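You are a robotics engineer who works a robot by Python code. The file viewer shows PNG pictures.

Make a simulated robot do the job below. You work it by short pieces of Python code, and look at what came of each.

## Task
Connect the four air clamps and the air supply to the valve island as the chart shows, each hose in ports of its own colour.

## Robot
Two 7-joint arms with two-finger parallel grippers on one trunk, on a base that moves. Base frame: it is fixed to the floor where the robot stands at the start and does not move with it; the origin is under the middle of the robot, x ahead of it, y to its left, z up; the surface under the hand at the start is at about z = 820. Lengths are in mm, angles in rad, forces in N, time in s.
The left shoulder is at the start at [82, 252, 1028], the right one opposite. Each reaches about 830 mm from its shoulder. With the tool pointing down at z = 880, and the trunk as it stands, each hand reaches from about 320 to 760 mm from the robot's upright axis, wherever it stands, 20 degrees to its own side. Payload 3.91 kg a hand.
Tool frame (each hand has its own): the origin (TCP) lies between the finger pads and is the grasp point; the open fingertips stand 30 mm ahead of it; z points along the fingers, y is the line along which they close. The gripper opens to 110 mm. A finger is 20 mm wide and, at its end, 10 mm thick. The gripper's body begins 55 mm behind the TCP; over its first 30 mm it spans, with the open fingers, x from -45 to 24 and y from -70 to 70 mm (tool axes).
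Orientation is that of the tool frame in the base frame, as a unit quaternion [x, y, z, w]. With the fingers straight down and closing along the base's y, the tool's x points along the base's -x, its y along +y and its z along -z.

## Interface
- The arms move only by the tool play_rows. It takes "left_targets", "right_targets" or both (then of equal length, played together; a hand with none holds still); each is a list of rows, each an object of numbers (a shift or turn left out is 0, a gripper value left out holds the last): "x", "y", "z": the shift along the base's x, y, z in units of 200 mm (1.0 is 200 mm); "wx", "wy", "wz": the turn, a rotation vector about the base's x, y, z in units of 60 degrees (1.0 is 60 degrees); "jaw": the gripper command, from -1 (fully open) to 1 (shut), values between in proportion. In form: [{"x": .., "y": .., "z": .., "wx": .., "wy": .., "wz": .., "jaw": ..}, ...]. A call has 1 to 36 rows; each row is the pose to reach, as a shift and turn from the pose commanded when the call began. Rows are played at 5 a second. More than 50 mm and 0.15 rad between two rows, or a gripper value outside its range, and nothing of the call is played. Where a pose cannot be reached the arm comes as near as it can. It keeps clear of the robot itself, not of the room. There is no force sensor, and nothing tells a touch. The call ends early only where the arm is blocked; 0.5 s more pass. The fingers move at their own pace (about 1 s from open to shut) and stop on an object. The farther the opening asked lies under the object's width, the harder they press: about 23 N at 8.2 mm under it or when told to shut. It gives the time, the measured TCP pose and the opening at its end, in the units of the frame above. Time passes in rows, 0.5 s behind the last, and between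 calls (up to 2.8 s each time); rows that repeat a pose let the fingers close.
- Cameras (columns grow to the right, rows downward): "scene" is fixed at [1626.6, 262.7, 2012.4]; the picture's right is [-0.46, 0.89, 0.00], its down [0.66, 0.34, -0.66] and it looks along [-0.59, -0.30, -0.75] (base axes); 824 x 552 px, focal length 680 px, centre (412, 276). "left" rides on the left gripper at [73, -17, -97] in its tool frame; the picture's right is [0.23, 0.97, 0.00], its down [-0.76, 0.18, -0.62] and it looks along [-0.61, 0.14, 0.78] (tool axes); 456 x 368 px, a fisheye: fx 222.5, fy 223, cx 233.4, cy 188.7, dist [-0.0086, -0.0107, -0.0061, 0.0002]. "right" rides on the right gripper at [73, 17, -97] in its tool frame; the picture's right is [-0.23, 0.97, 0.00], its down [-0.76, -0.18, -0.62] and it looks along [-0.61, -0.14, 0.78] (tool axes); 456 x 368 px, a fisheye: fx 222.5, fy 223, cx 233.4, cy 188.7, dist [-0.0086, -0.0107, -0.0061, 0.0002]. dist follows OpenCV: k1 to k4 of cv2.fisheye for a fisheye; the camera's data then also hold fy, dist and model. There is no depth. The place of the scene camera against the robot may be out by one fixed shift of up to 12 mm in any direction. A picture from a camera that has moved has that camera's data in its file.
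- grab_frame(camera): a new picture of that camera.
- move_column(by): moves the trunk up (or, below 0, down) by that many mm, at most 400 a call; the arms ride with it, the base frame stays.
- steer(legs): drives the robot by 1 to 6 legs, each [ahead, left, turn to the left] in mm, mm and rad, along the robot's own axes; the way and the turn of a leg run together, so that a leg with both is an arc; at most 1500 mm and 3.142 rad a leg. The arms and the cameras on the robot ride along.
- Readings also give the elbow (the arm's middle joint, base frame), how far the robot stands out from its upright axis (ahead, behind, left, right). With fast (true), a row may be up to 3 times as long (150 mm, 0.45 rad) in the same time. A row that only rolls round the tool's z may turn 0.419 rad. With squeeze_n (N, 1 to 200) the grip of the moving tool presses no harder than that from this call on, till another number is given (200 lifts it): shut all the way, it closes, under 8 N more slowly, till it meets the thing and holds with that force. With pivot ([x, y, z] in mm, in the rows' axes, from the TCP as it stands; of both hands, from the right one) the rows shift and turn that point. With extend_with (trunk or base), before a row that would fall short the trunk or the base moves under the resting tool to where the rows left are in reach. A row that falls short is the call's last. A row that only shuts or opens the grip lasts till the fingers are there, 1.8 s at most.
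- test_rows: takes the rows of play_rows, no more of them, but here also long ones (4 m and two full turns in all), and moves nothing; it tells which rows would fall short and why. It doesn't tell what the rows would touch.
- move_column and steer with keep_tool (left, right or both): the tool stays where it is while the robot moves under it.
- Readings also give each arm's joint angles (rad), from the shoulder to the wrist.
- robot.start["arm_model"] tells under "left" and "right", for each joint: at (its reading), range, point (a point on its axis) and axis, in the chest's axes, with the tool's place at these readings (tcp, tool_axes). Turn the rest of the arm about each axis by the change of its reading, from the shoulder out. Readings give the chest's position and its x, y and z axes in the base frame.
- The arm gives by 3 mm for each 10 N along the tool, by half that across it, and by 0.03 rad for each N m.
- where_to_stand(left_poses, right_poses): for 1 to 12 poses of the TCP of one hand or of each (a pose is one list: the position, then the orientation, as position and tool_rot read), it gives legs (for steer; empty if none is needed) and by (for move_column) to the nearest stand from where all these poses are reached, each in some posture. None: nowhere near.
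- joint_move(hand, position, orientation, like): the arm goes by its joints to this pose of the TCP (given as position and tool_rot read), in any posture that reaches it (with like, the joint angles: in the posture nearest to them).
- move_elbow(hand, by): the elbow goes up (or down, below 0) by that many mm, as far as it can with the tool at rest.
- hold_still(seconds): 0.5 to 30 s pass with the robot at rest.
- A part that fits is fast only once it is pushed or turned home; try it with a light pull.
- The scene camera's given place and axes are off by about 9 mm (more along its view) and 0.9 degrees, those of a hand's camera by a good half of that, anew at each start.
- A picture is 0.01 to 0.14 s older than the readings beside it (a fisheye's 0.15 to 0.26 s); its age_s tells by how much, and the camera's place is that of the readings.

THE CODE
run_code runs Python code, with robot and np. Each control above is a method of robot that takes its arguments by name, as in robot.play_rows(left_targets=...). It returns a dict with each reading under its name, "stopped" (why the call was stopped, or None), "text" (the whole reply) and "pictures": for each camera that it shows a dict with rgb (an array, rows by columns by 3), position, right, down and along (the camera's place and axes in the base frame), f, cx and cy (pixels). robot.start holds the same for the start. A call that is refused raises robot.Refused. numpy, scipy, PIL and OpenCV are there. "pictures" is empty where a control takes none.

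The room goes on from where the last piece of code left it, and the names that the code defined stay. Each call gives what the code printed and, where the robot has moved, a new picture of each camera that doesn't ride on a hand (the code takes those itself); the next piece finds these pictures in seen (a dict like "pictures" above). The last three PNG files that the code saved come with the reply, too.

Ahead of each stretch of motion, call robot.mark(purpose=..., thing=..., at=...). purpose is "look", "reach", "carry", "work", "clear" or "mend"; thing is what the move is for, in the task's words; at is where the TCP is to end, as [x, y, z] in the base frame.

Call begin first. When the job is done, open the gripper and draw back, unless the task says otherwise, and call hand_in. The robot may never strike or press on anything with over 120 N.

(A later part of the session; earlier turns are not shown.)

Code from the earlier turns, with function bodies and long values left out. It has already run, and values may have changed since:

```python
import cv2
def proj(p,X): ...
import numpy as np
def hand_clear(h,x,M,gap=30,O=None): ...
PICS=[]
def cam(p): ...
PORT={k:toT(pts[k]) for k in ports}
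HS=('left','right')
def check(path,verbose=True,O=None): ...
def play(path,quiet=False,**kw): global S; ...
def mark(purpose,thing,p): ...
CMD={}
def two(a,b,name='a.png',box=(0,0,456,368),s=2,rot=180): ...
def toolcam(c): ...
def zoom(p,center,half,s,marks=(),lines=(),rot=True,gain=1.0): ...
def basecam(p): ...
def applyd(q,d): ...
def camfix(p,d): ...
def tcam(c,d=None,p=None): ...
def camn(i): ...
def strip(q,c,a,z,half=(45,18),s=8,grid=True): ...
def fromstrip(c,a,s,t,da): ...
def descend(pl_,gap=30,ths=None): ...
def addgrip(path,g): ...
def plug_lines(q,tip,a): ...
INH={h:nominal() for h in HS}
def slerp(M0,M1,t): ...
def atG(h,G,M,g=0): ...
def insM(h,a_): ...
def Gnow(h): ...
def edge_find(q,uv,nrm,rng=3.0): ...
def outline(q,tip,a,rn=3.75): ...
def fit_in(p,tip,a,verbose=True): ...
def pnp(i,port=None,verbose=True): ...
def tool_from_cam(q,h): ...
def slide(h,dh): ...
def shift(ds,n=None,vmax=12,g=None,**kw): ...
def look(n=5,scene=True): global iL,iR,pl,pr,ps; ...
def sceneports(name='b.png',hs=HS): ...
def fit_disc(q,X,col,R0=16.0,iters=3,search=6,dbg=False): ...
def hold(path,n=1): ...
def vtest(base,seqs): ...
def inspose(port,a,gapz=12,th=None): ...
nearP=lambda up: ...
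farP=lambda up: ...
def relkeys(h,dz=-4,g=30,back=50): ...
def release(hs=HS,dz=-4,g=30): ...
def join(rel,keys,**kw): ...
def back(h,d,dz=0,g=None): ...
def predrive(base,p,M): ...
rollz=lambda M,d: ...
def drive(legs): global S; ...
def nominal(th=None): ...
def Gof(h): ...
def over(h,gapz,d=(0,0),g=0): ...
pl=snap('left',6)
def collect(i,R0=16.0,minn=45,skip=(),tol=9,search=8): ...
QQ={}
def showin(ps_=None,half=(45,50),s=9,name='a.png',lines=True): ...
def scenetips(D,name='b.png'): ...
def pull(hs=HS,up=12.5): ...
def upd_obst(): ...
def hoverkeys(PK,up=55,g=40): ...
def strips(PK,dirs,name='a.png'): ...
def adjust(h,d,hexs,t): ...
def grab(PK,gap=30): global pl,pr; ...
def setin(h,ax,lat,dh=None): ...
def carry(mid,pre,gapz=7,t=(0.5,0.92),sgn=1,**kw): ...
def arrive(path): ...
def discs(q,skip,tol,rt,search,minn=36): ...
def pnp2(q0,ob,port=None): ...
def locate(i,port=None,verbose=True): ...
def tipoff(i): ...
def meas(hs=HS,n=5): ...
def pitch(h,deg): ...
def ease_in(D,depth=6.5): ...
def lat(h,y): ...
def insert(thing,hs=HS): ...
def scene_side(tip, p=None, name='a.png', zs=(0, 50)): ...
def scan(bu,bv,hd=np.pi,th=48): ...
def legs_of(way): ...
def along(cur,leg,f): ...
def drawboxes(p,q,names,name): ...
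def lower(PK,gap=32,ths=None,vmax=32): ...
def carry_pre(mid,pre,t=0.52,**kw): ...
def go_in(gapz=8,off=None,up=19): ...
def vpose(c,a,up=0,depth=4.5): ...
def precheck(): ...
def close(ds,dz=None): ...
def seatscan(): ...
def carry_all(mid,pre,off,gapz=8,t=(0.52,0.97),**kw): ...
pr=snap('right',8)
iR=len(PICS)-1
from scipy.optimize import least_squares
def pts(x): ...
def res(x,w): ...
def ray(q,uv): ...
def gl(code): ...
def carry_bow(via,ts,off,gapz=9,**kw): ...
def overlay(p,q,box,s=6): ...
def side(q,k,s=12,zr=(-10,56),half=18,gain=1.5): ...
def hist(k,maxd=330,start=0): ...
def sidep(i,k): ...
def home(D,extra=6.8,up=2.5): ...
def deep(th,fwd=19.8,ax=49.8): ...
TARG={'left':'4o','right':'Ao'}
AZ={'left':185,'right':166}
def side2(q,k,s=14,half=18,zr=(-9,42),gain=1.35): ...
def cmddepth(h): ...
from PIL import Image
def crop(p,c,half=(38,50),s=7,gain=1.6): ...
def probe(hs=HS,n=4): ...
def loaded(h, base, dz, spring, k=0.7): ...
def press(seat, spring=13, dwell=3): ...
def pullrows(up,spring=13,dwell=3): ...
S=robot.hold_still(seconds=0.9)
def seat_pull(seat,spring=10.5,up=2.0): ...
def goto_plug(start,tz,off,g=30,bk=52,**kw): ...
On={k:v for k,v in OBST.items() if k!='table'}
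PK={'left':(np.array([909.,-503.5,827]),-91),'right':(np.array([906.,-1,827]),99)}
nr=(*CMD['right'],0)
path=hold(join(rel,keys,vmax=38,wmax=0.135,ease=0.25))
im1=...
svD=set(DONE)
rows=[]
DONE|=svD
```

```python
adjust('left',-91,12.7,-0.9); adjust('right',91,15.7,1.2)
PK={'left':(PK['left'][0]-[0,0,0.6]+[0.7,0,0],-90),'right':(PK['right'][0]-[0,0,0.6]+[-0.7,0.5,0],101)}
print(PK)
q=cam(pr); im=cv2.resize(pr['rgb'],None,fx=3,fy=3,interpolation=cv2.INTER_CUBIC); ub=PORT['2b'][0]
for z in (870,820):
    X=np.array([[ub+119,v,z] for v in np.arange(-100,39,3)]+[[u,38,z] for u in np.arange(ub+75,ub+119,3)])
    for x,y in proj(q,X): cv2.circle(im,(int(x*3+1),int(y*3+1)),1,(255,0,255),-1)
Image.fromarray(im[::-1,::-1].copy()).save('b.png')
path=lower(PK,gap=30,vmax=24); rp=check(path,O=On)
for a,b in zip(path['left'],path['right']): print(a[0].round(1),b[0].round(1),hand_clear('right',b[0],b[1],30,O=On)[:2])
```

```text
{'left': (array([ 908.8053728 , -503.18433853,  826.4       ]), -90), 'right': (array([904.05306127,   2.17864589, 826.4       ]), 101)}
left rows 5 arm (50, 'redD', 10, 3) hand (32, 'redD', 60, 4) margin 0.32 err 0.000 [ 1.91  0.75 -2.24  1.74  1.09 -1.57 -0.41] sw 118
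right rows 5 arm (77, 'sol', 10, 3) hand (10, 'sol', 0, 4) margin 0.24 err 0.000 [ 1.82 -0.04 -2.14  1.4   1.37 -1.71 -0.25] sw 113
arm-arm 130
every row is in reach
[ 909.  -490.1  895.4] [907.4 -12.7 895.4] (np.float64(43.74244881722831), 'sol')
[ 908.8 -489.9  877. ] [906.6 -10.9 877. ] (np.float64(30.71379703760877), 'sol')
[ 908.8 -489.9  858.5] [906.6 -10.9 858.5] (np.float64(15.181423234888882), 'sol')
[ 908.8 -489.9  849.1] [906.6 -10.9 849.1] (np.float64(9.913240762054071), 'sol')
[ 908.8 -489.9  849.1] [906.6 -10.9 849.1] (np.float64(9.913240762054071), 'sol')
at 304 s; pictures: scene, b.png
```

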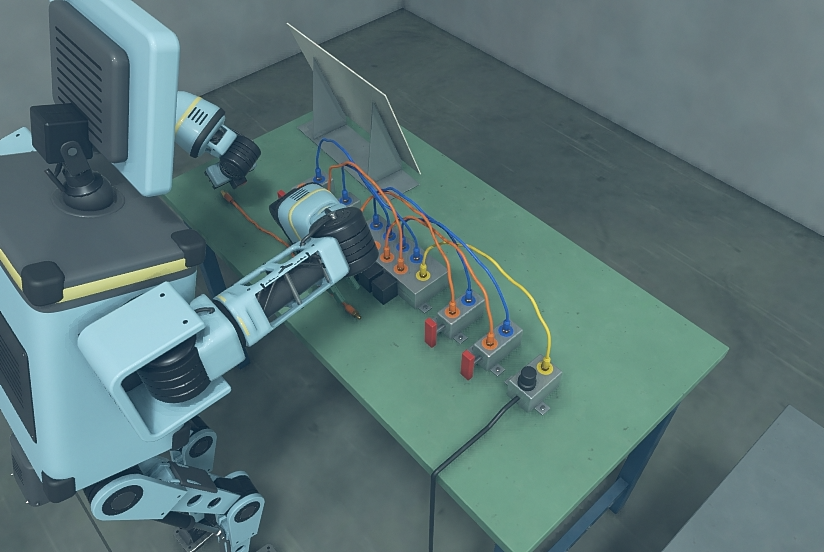

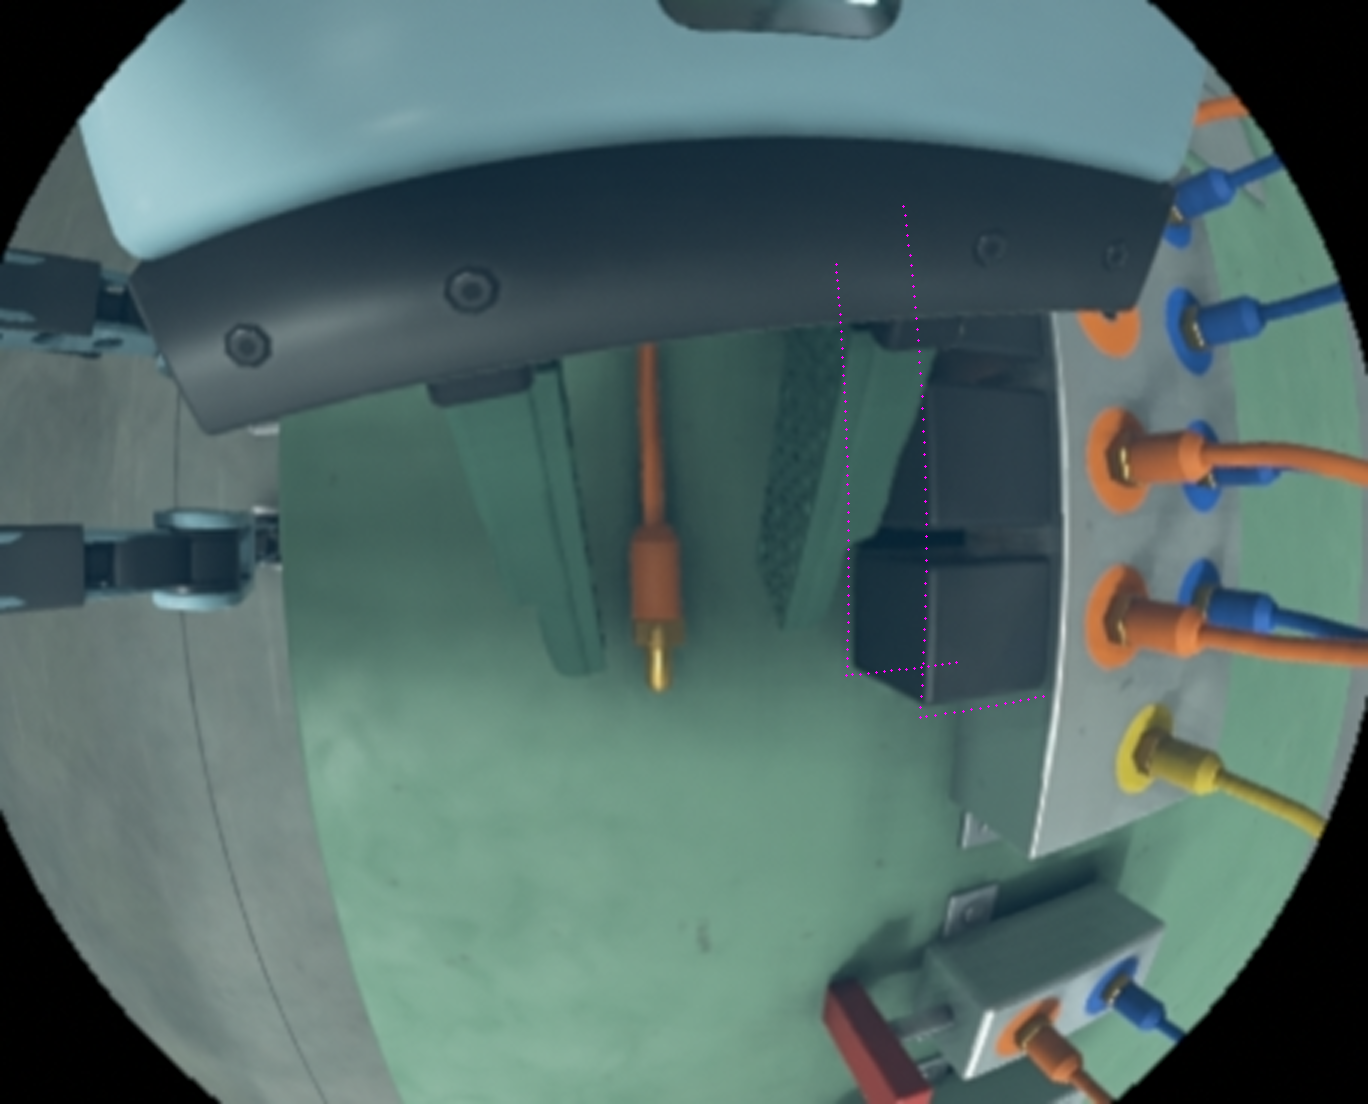

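```python
mark('reach','last orange hose (valve 3 to clamp D)',path['right'][-1][0])
play(path); precheck()
```

```text
["left joints allow a turn about the tool's z of: [2.618, -3.84]", "right joints allow a turn about the tool's z of: [3.316, -2.618]"]
left p [ 906.9 -489.8  849.7] err [-1.9  0.1  0.6] [-1.  1.  0.] gap 30.2 q [ 1.86  0.75 -2.2   1.72  1.07 -1.59 -0.42] sw 116 clr 49 redD
right p [908.5 -12.2 848.7] err [ 1.9 -1.3 -0.4] [ 0. -0. -2.] gap 30.3 q [ 1.8  -0.04 -2.13  1.39  1.37 -1.71 -0.26] sw 113 clr 77 sol
t 305.1 chest [1336.5  -94.9 1210.2]
left tip [18.52 -0.53 47.2 ] dia 8.09 hex [0.15 0.34] sd 0.07 0.11 0.04
axial -2.96
right tip [19.18  0.01 47.8 ] dia 7.39 hex [-1.21  0.87] sd 0.43 0.51 0.24
axial -2.07
at 305 s; pictures: scene, b.png, a.png
```

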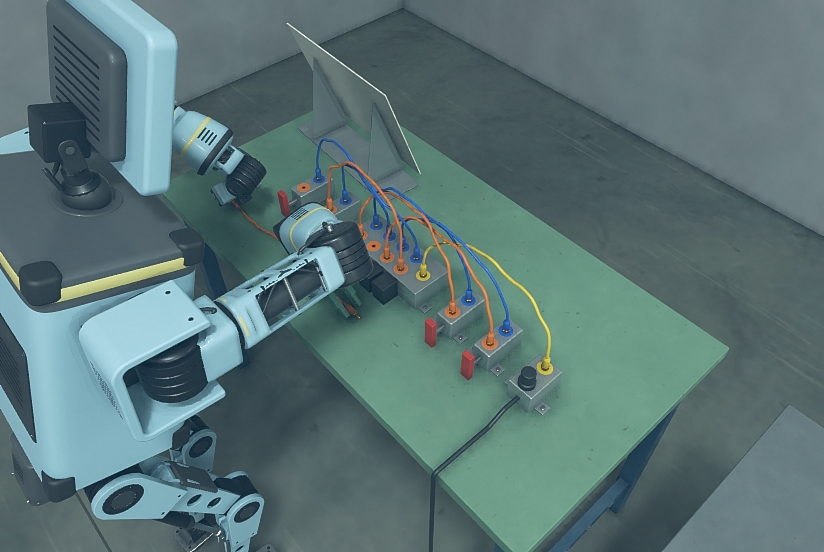

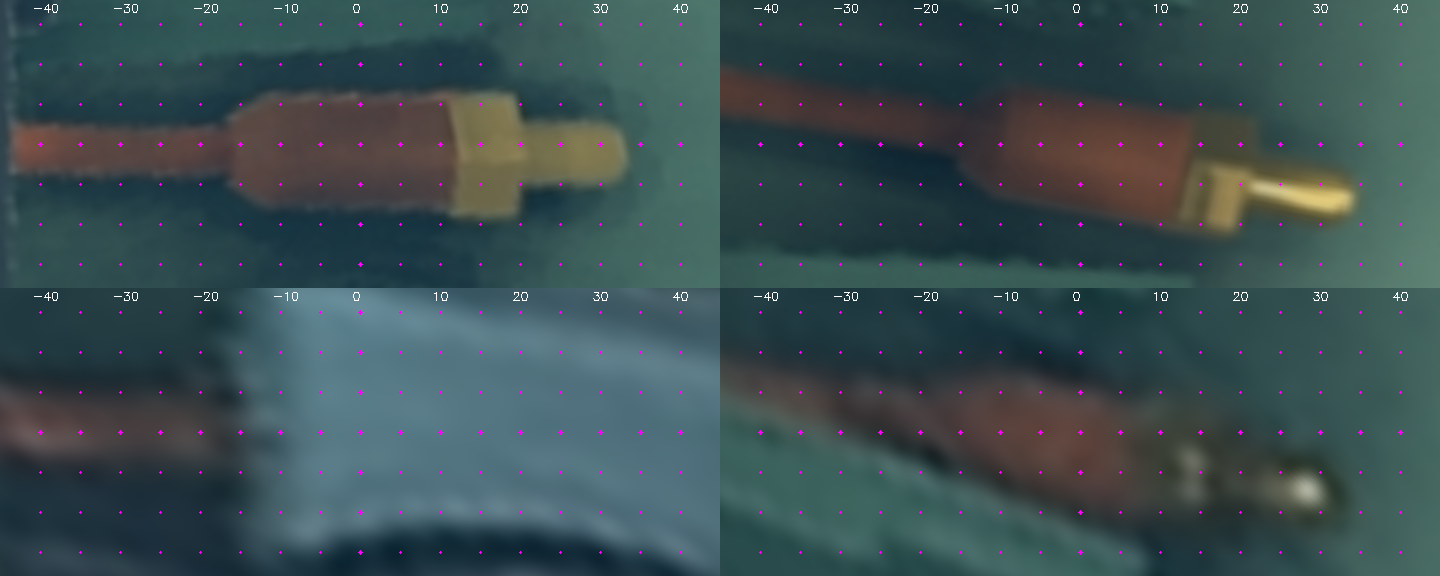

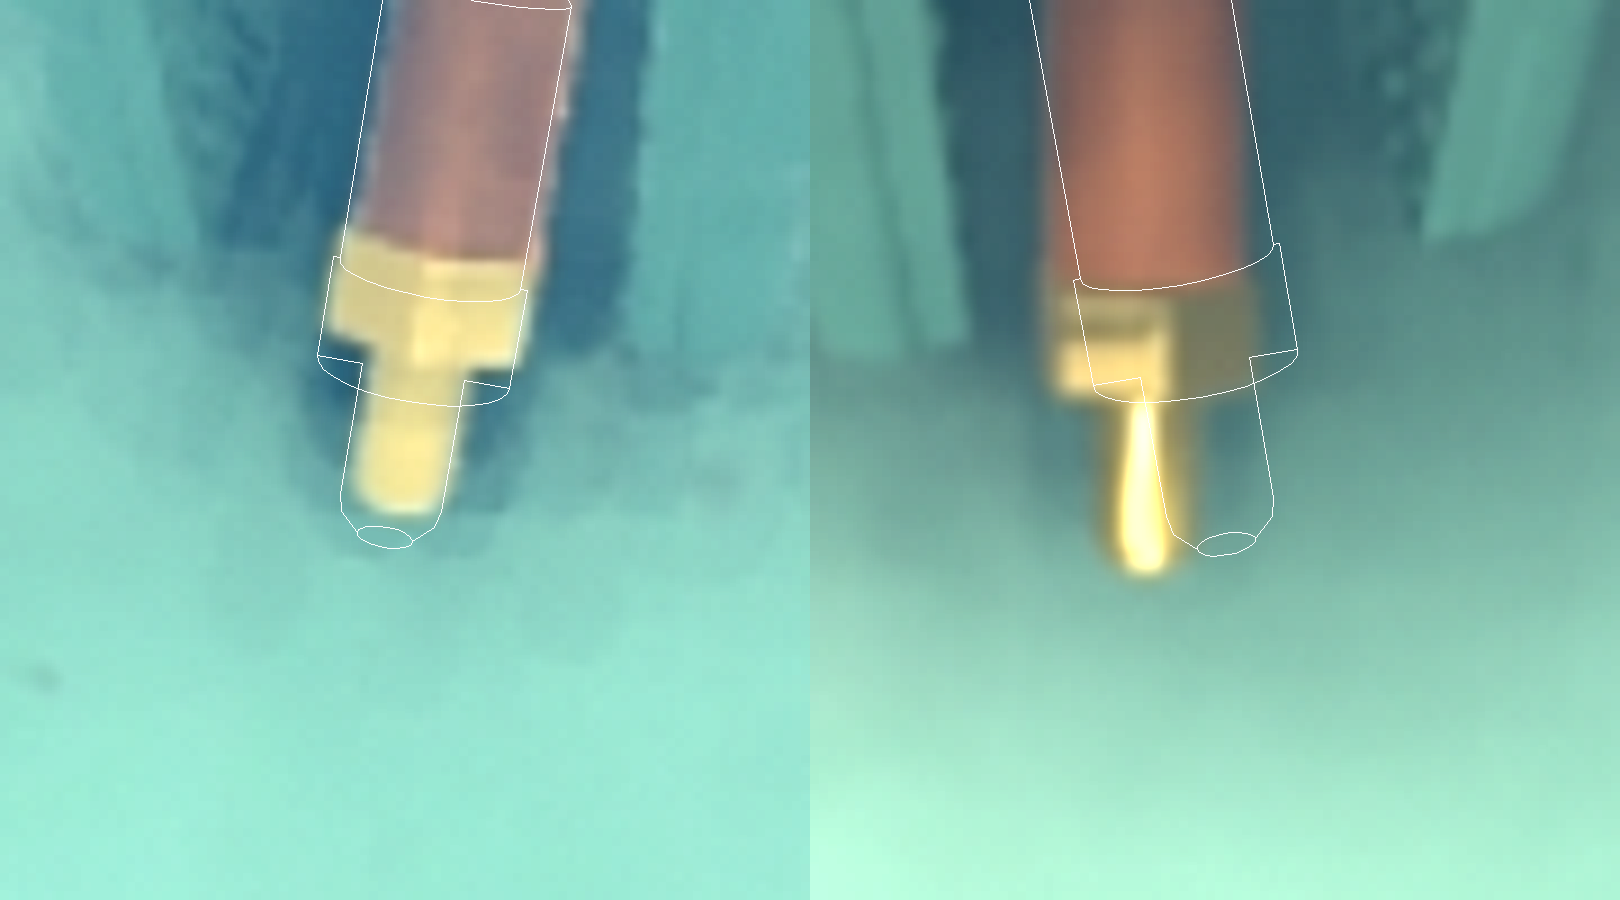

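```python
close({'left':-2.7,'right':0.0},{'left':-0.7,'right':0.0}); print(S['left_finger_gap'],S['right_finger_gap'],INH)
```

```text
["left joints allow a turn about the tool's z of: [2.618, -3.84]", "right joints allow a turn about the tool's z of: [3.316, -2.618]"]
left p [ 908.4 -487.9  848.3] err [-0.4 -0.8 -0.1] [-2. -1. -1.] gap 13.3 q [ 1.86  0.74 -2.2   1.73  1.07 -1.6  -0.42] sw 116 clr 49 redD
right p [908.6 -13.  847.9] err [ 2.  -2.2 -1.2] [ 0. -0. -2.] gap 13.1 q [ 1.8  -0.04 -2.13  1.39  1.37 -1.71 -0.25] sw 113 clr 77 sol
t 306.0 chest [1336.6  -94.8 1210.1]
left tip [21.6   0.42 49.97] dia 8.15 hex [0.25 0.19] sd 0.1 0.1 0.04
axial 1.19 zerr -0.79
right tip [22.81 -0.56 51.07] dia 7.15 hex [ 0.28 -0.16] sd 0.11 0.05 0.04
axial 2.82 zerr -1.19
13.3 13.1 {'left': (array([21.79691731,  0.31679172, 49.41254852]), array([0.74314483, 0.        , 0.66913061])), 'right': (array([23.11338712, -0.27503252, 50.2211261 ]), array([0.74314483, 0.        , 0.66913061]))}
at 306 s; pictures: scene, a.png
```

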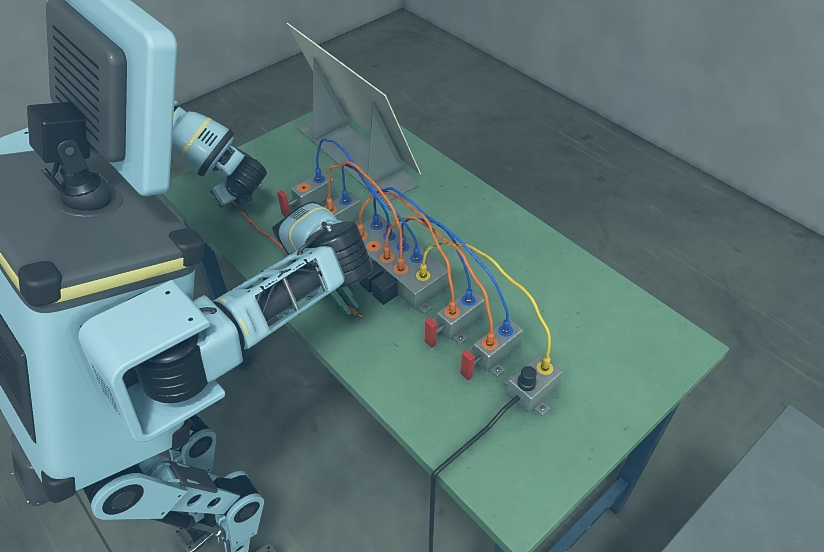

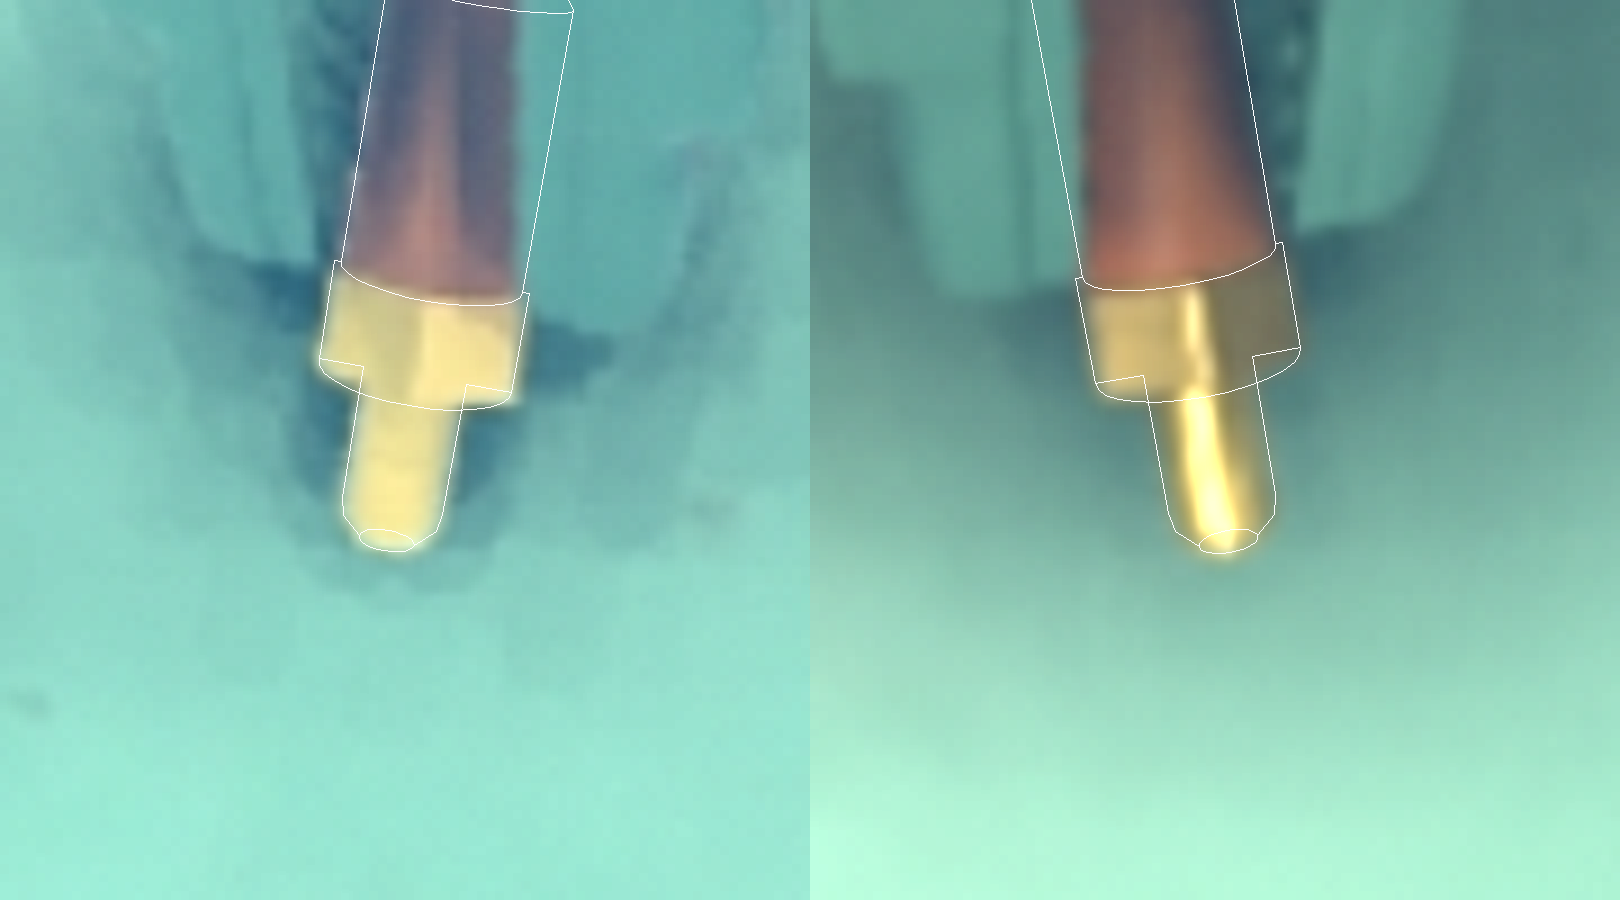

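```python
TARG.update(left='Do',right='3o'); AZ.update(left=190,right=180); seatscan()
via={'left':[(909,-501,853),(908,-487,895),(898,-453,937),(866,-396,957),(820,-351,951)],
     'right':[(906,1.5,853),(907,-8,893),(898,-29,932),(868,-60,944),(820,-76,938)]}
path,rp=carry_bow(via,(0.13,0.33,0.55,0.8,0.98),{'left':(-0.8,1.3),'right':(-2.6,2.3)},O=On)
```

```text
left [(160, 16, 'redD'), (170, 17, 'redD'), (175, 19, 'redD'), (180, 20, 'redD'), (185, 19, 'redD'), (190, 17, 'redD'), (195, 17, 'redD'), (200, 16, 'redD')]
right [(160, 17, 'plug4o'), (170, 21, 'plug4o'), (175, 22, 'plug4o'), (180, 23, 'plug4o'), (185, 23, 'plug2o'), (190, 21, 'plug2o'), (195, 19, 'plug2o'), (200, 17, 'plug2o')]
left rows 26 arm (53, 'redD', 10, 0) hand (35, 'redD', 60, 0) margin 0.28 err 0.000 [ 1.64  0.86 -1.7   1.93  0.43 -1.2   1.56] sw 94
right rows 26 arm (81, 'sol', 10, 0) hand (12, 'sol', 0, 0) margin 0.30 err 0.000 [ 1.72  0.26 -1.78  1.67  0.5  -1.33  1.67] sw 93
arm-arm 118
every row is in reach
[ 909. -502.  829.] [904.   4. 830.] chord 506 alpha 0 tipz 828 [34, 12]
[ 909. -502.  835.] [904.   4. 835.] chord 505 alpha 2 tipz 833 [46, 18]
[ 909. -502.  843.] [905.   3. 843.] chord 504 alpha 5 tipz 839 [61, 31]
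[ 909. -501.  853.] [906.   1. 853.] chord 502 alpha 9 tipz 847 [69, 48]
[ 909. -499.  864.] [907.  -0. 863.] chord 498 alpha 13 tipz 855 [77, 52]
[ 909. -496.  874.] [907.  -3. 873.] chord 493 alpha 17 tipz 864 [85, 56]
[ 909. -491.  885.] [907.  -5. 883.] chord 486 alpha 21 tipz 872 [94, 61]
[ 908. -487.  895.] [907.  -8. 893.] chord 478 alpha 25 tipz 879 [103, 67]
[ 906. -481.  906.] [906. -12. 903.] chord 469 alpha 30 tipz 888 [110, 73]
[ 904. -474.  916.] [904. -16. 914.] chord 458 alpha 34 tipz 896 [118, 81]
[ 902. -466.  926.] [902. -21. 923.] chord 444 alpha 39 tipz 904 [113, 88]
[ 899. -457.  934.] [899. -27. 930.] chord 430 alpha 43 tipz 910 [108, 93]
[ 896. -447.  940.] [896. -32. 934.] chord 415 alpha 48 tipz 913 [103, 95]
[ 891. -437.  945.] [892. -38. 937.] chord 398 alpha 53 tipz 917 [96, 97]
[ 885. -425.  950.] [886. -45. 940.] chord 380 alpha 58 tipz 920 [90, 96]
[ 878. -413.  954.] [879. -52. 942.] chord 362 alpha 62 tipz 922 [84, 94]
[ 870. -401.  956.] [872. -58. 943.] chord 344 alpha 67 tipz 923 [79, 91]
[ 861. -388.  957.] [863. -63. 944.] chord 325 alpha 73 tipz 923 [72, 87]
[ 850. -372.  957.] [851. -69. 943.] chord 303 alpha 78 tipz 922 [65, 80]
[ 836. -358.  955.] [837. -73. 941.] chord 284 alpha 84 tipz 919 [59, 73]
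[ 821. -351.  951.] [821. -76. 938.] chord 275 alpha 87 tipz 916 [54, 67]
[ 800. -352.  943.] [800. -77. 935.] chord 274 alpha 89 tipz 908 [45, 52]
[ 781. -353.  932.] [781. -77. 931.] chord 275 alpha 89 tipz 897 [40, 37]
[ 772. -354.  923.] [771. -77. 924.] chord 276 alpha 90 tipz 888 [38, 28]
[ 768. -355.  918.] [767. -77. 918.] chord 277 alpha 90 tipz 882 [35, 24]
[ 768. -355.  918.] [767. -77. 918.] chord 277 alpha 90 tipz 882 [35, 24]
at 306 s; pictures: scene
```

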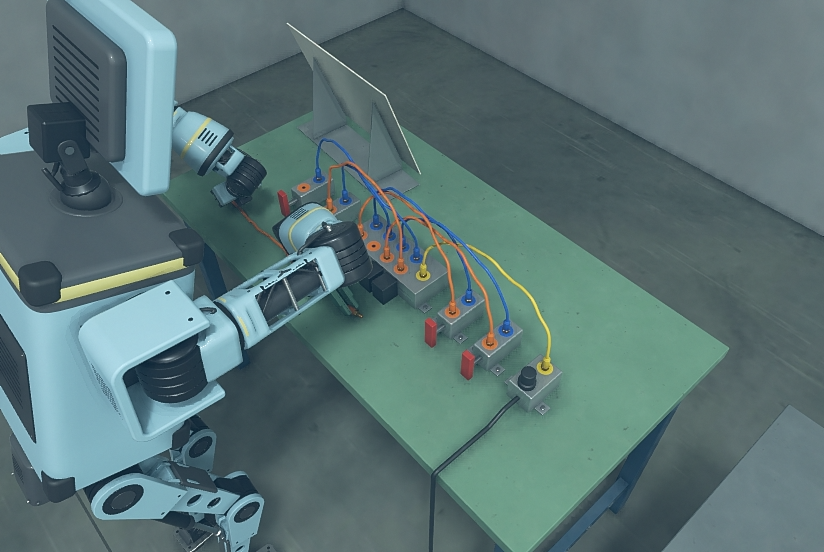

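```python
mark('carry','last orange hose (valve 3 to clamp D)',path['right'][-1][0])
D=arrive(path)
```

```text
["left joints allow a turn about the tool's z of: [5.061, -2.967]", "right joints allow a turn about the tool's z of: [2.443, -5.236]"]
left p [ 787.3 -349.9  932.2] err [-2.4  0.9  0.3] [0. 2. 4.] gap 13.3 q [ 1.71  0.85 -1.77  1.92  0.44 -1.19  1.6 ] sw 96 clr 100 redD
right p [790.1 -78.5 933. ] err [ 1.3 -1.  -0.4] [5. 2. 4.] gap 13.0 q [ 1.75  0.26 -1.81  1.67  0.52 -1.32  1.69] sw 95 clr 126 sol
t 312.2 chest [1335.6  -94.6 1208.9]
 pnp ['Do'] [ 0.32 -2.   -0.62] [ 2.8  0.5 -0. ] res 0.01
left Do tip-port [-1.03  1.78  7.87] axis [ 0.001  0.002 -1.   ] tcp-cmd [-0.31  0.46 -1.09]
 no discs
right 3o tip-port [-1.91  2.14  8.7 ] axis [-0.001  0.004 -1.   ] tcp-cmd [ 0.76 -0.27 -0.34]
model [21.8   0.32 49.41]
left tip [22.68  0.62 50.21] dia 7.49 hex [ 0.25 -0.3 ] sd 0.07 0.09 0.04
model [23.11 -0.28 50.22]
right tip [23.07 -0.41 50.19] dia 7.42 hex [0.08 0.26] sd 0.07 0.25 0.04
at 312 s; pictures: scene, a.png, b.png, c.png
```

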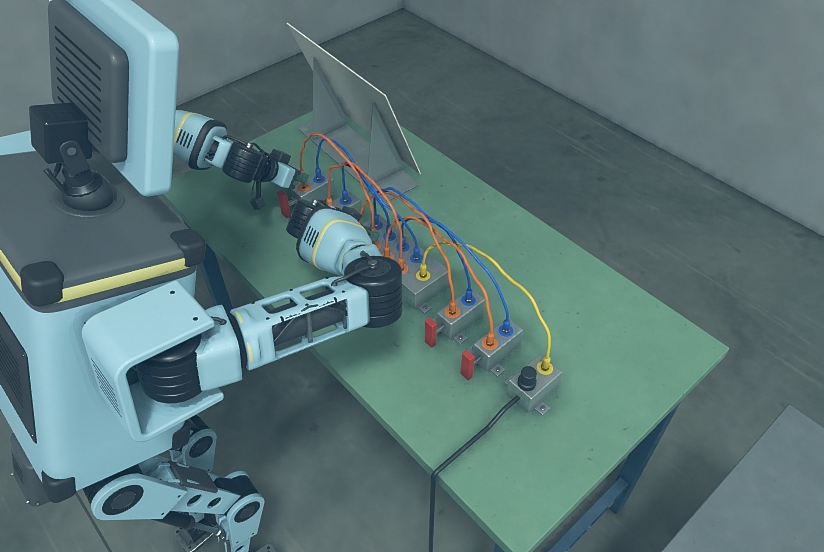

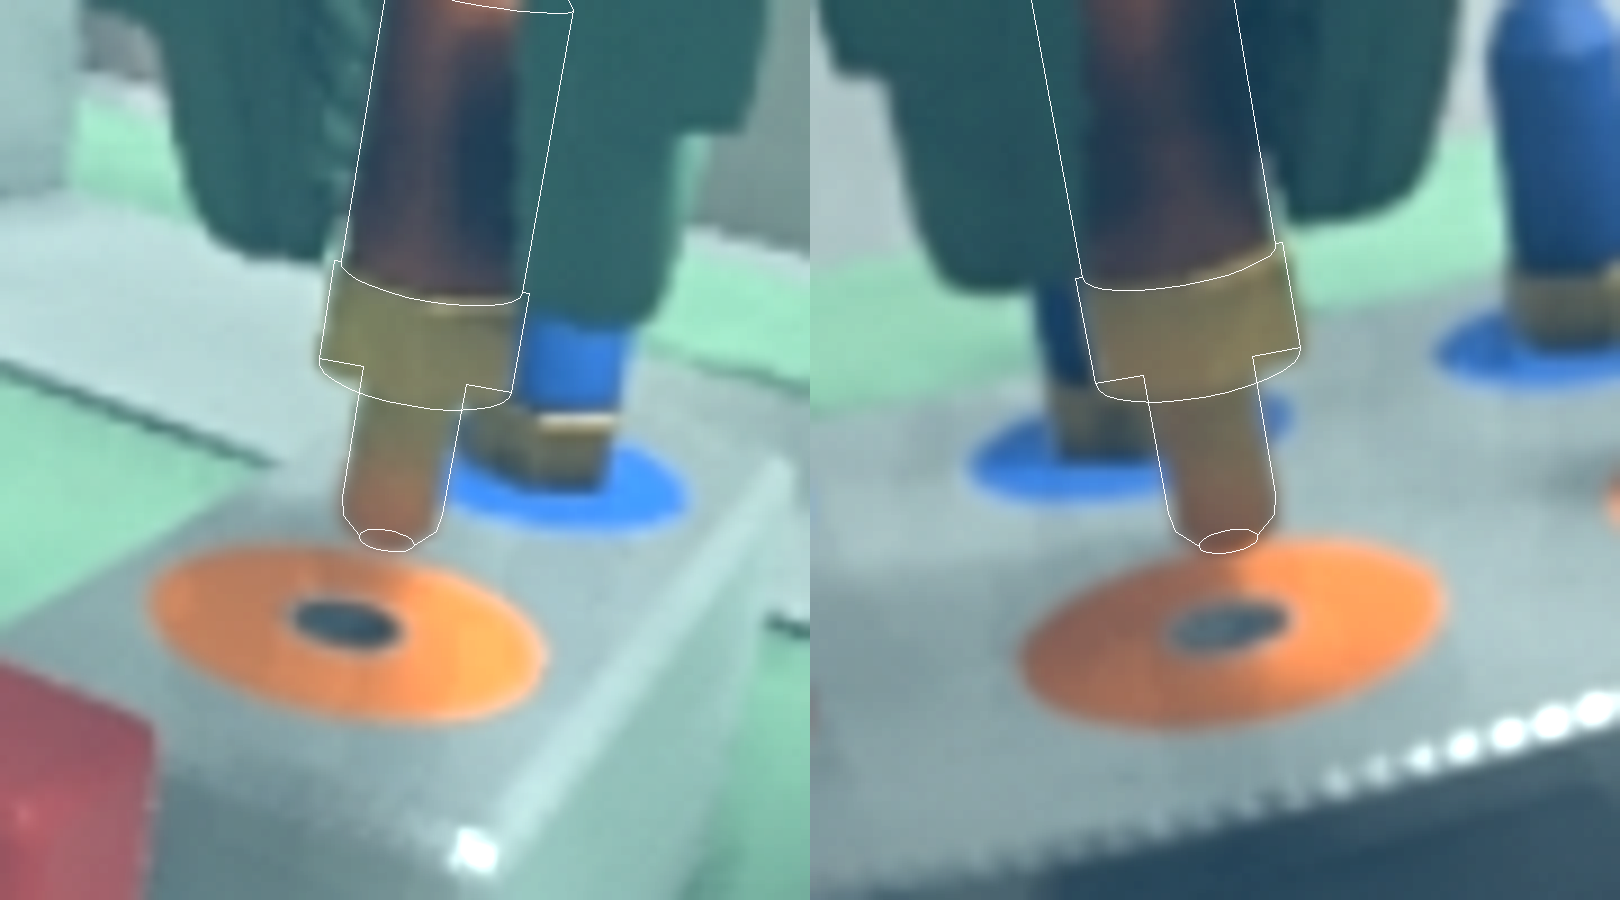

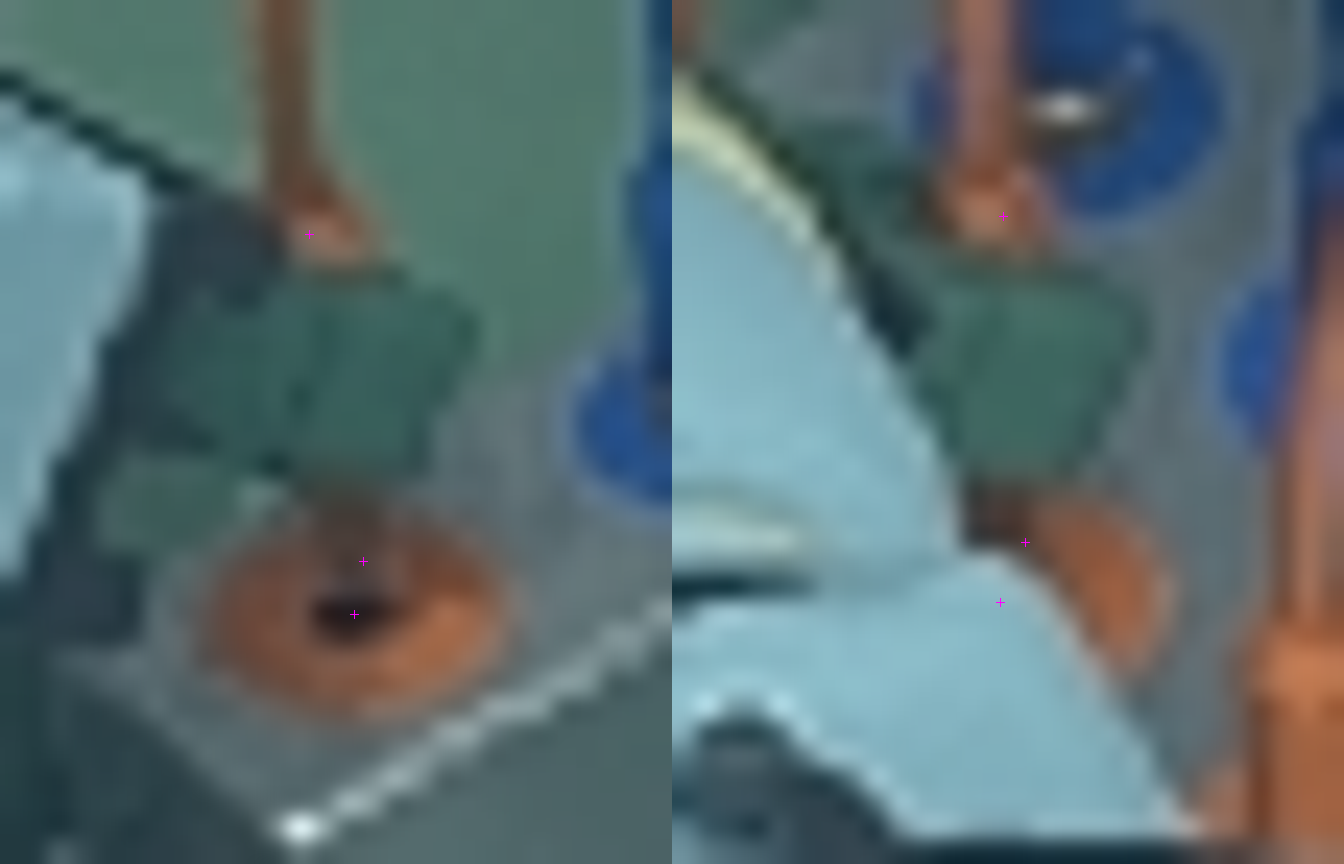

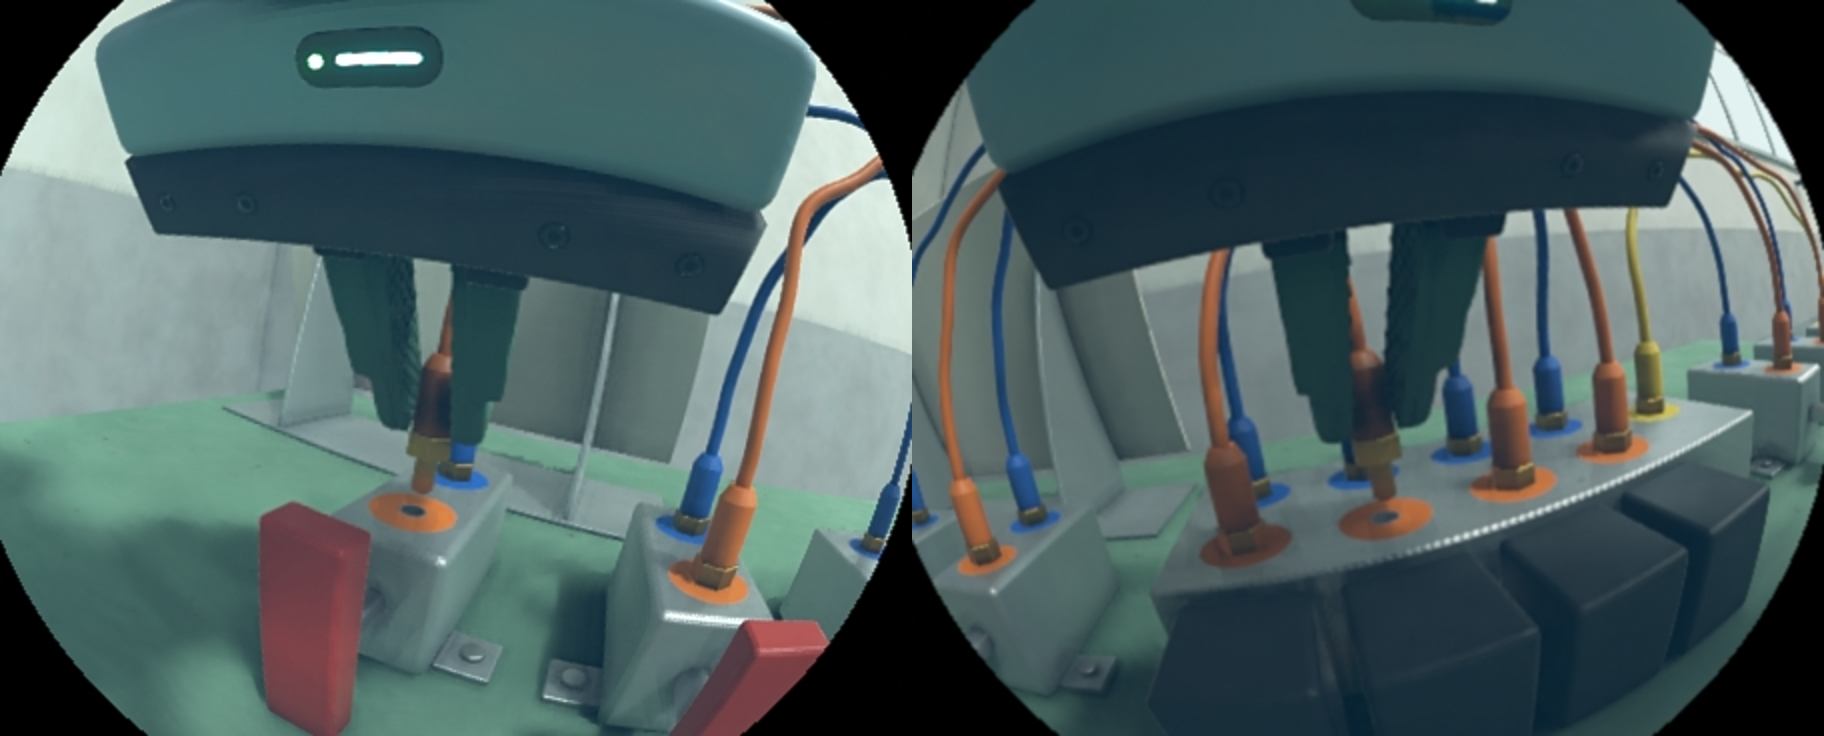

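```python
q0=cam(PICS[iR])
for ex in (DONE,set()):
    for a in ((16,2.5,9),(16,4,9),(20,4,12)):
        ob=discs(q0,ex,*a); print(len(ex),a,list(ob))
```

```text
16 (16, 2.5, 9) []
16 (16, 4, 9) []
16 (20, 4, 12) []
0 (16, 2.5, 9) ['Cb', 'Co', '4o', '2o', '1o', 'Bo', 'Iy']
0 (16, 4, 9) ['Cb', 'Co', '4o', '2o', '1o', 'Bo', 'Iy']
0 (20, 4, 12) ['Cb', 'Co', '4o', '2o', '1o', 'Iy']
at 312 s; pictures: none, as the robot has not moved
```

```python
def rimfit(q,k,R=15.9,rng=2.0,verbose=False):
    # colour edge of the disc along radial lines in the port's plane
    c=PORT[k]; th=np.linspace(0,2*np.pi,72,endpoint=False); rr=np.arange(R-5,R+5,0.1)
    X=c+np.stack([np.outer(np.cos(th),rr),np.outer(np.sin(th),rr),np.zeros((72,len(rr)))],-1)
    uv=proj(q,X.reshape(-1,3)).astype(np.float32).reshape(72,-1,2)
    im=cv2.remap(q['rgb'].astype(np.float32),uv[...,0],uv[...,1],cv2.INTER_CUBIC); s=(im[...,0]-im[...,2])/(im.sum(-1)+1)
    pts=[]
    for t,row in zip(th,s):
        hi,lo=np.median(row[:15]),np.median(row[-15:])
        if hi-lo<0.15 or lo>0.03: continue
        j=np.where(row>(hi+lo)/2)[0][-1]; pts.append((t,rr[j]))
    pts=np.array(pts); A=np.stack([np.cos(pts[:,0]),np.sin(pts[:,0]),np.ones(len(pts))],1)
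    f=least_squares(lambda x:A@x-pts[:,1],[0,0,R],loss='soft_l1',f_scale=0.2)
    print(k,'n',len(pts),'centre off',f.x[:2].round(2),'r %.2f'%f.x[2],'sd %.2f'%np.std(f.fun)); return f.x
ob=discs(q0,{'3o','Cb','Bo'},16,2.5,9); q,d,e=pnp2(q0,ob); ob=discs(q,{'Cb','Bo'},3,0.8,5); print(list(ob)); q,d,e=pnp2(q0,ob,'3o'); print(d[:3].round(2),(1000*d[3:]).round(1),e)
for k in ('3o','4o','2o','1o'): rimfit(q,k)
x,M=tool_from_cam(q,'right'); print('tip-port',(x+M@INH['right'][0]-PORT['3o']).round(2),(M@INH['right'][1]).round(3))
qL=QQ['left']; ob=discs(qL,set(),3,0.8,5); print(list(ob)); ql,d,e=pnp2(cam(PICS[iL]),ob,'Do'); print(d[:3].round(2),(1000*d[3:]).round(1),e)
for k in ('Do','Co'): rimfit(ql,k)
x,M=tool_from_cam(ql,'left'); print('tip-port',(x+M@INH['left'][0]-PORT['Do']).round(2),(M@INH['left'][1]).round(3))
ims=[]
for p,qq,k in ((pl,ql,'Do'),(pr,q,'3o')):
    th=np.linspace(0,2*np.pi,40); c=PORT[k]
    ims.append(zoom(p,proj(qq,c+[0,0,6]),(45,40),9,lines=[proj(qq,c+np.stack([r_*np.cos(th),r_*np.sin(th),0*th],1)) for r_ in (16,4.2)]+[proj(qq,c+np.array([[0,0,0],[0,0,25.]]))],gain=1.5))
Image.fromarray(np.hstack(ims)).save('a.png')
```

```text
['Co', '4o', '2o', '1o']
[ 0.44 -1.65 -1.18] [2.4 0.1 0.2] 0.056918246792405106
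3o n 68 centre off [-0.21  0.22] r 15.62 sd 0.14
4o n 60 centre off [-0.08 -0.  ] r 15.68 sd 0.27
2o n 60 centre off [-0.4   0.12] r 15.86 sd 0.39
1o n 57 centre off [-0.21  0.08] r 15.64 sd 0.42
tip-port [-0.62  1.15  6.89] [ 0.001  0.003 -1.   ]
['Do', 'Co']
[ 0.32 -1.81 -1.05] [ 2.9  0.4 -0.2] 0.03596130515271384
Do n 69 centre off [ 0.07 -0.  ] r 15.70 sd 0.14
Co n 60 centre off [-0.1  -0.05] r 15.84 sd 0.26
tip-port [-0.63  1.92  8.08] [ 0.002  0.002 -1.   ]
at 312 s; pictures: a.png
```

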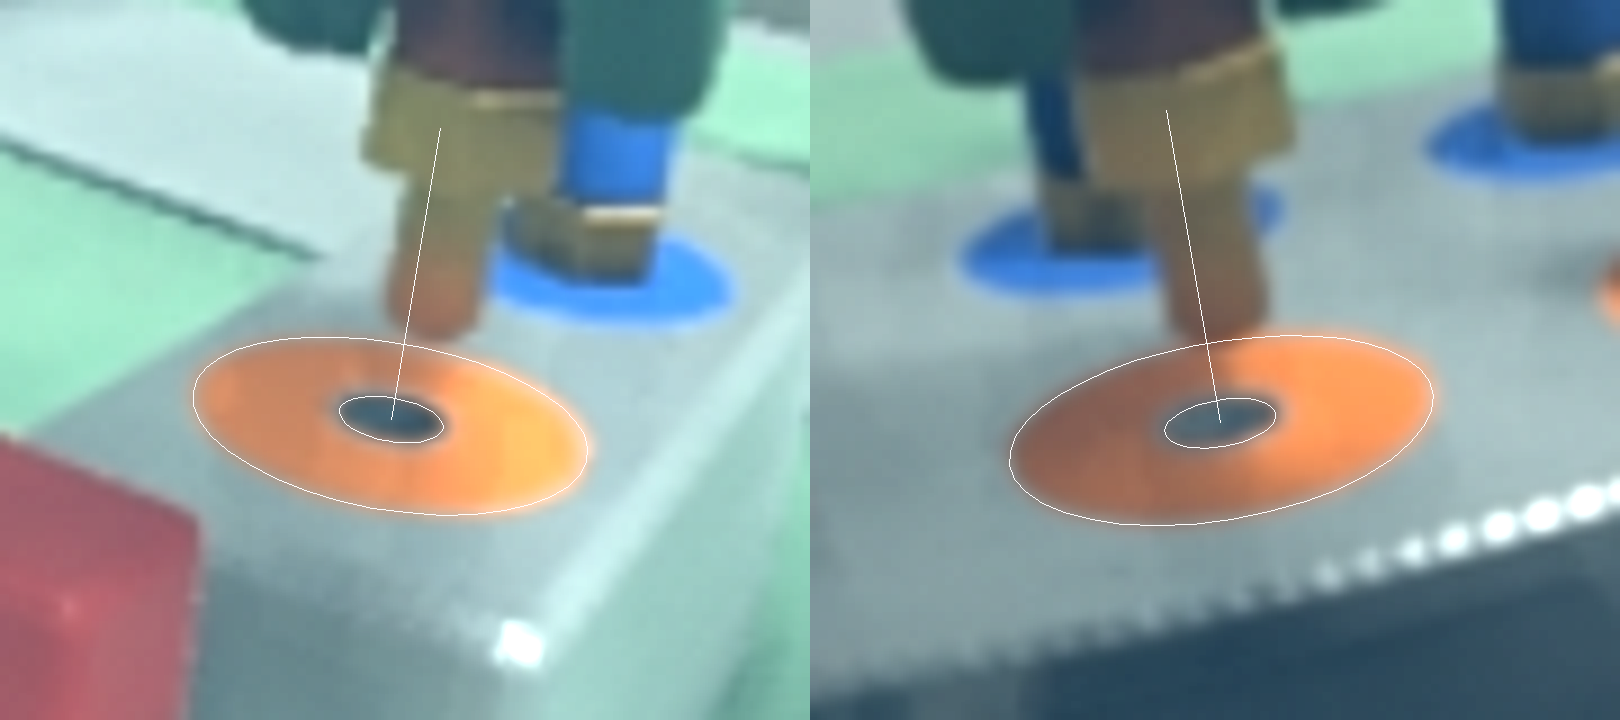

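```python
def locate(i,port=None,verbose=True):
    q0=cam(PICS[i]); skip={k for k in PORT if k[1]!='o'}
    ob=discs(q0,skip,16,2.5,9)
    if not ob: print(' no discs'); return q0
    q,d,e=pnp2(q0,ob,port); ob2=discs(q,skip,3,0.8,5)
    if ob2: ob=ob2; q,d,e=pnp2(q0,ob,port)
    if verbose: print(' pnp',list(ob),d[:3].round(2),(1000*d[3:]).round(1),'res %.2f'%e)
    return q
d={'left':np.array([1.0,-1.55,8.1]),'right':np.array([0.1,-0.85,6.9])}
path={}
for h in HS:
    p,M=CMD[h]; z0=d[h][2]
    path[h]=[(p+[d[h][0]*f,d[h][1]*f,z-z0],M,0) for f,z in ((0.7,z0-2),(1,3.5),(1,1.0),(1,-2),(1,-4.8),(1,-6.5),(1,-6.5),(1,-6.5))]
mark('work','last orange hose (valve 3 to clamp D)',path['right'][-1][0])
play(path,quiet=True); D=probe(); showin()
```

```text
["left joints allow a turn about the tool's z of: [5.061, -2.967]", "right joints allow a turn about the tool's z of: [2.443, -5.236]"]
left Do t 313.9 cmd z 917.3 read [-2.6 -0.4  1.9] cam [-2.2 -0.7  2.4] pnp [-0.1  0.   0.8] tip [-0.16 -0.1  -4.73] tilt [-0.008  0.002] [-0.008  0.002] gap 13.3
right 3o t 313.9 cmd z 920.0 read [-0.5 -1.9  1.2] cam [-0.3 -1.1  1.6] pnp [ 1.7 -1.5  0.5] tip [-0.91  0.06 -3.84] tilt [-0.004  0.003] [-0.004  0.004] gap 13.0
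at 314 s; pictures: scene, a.png
```

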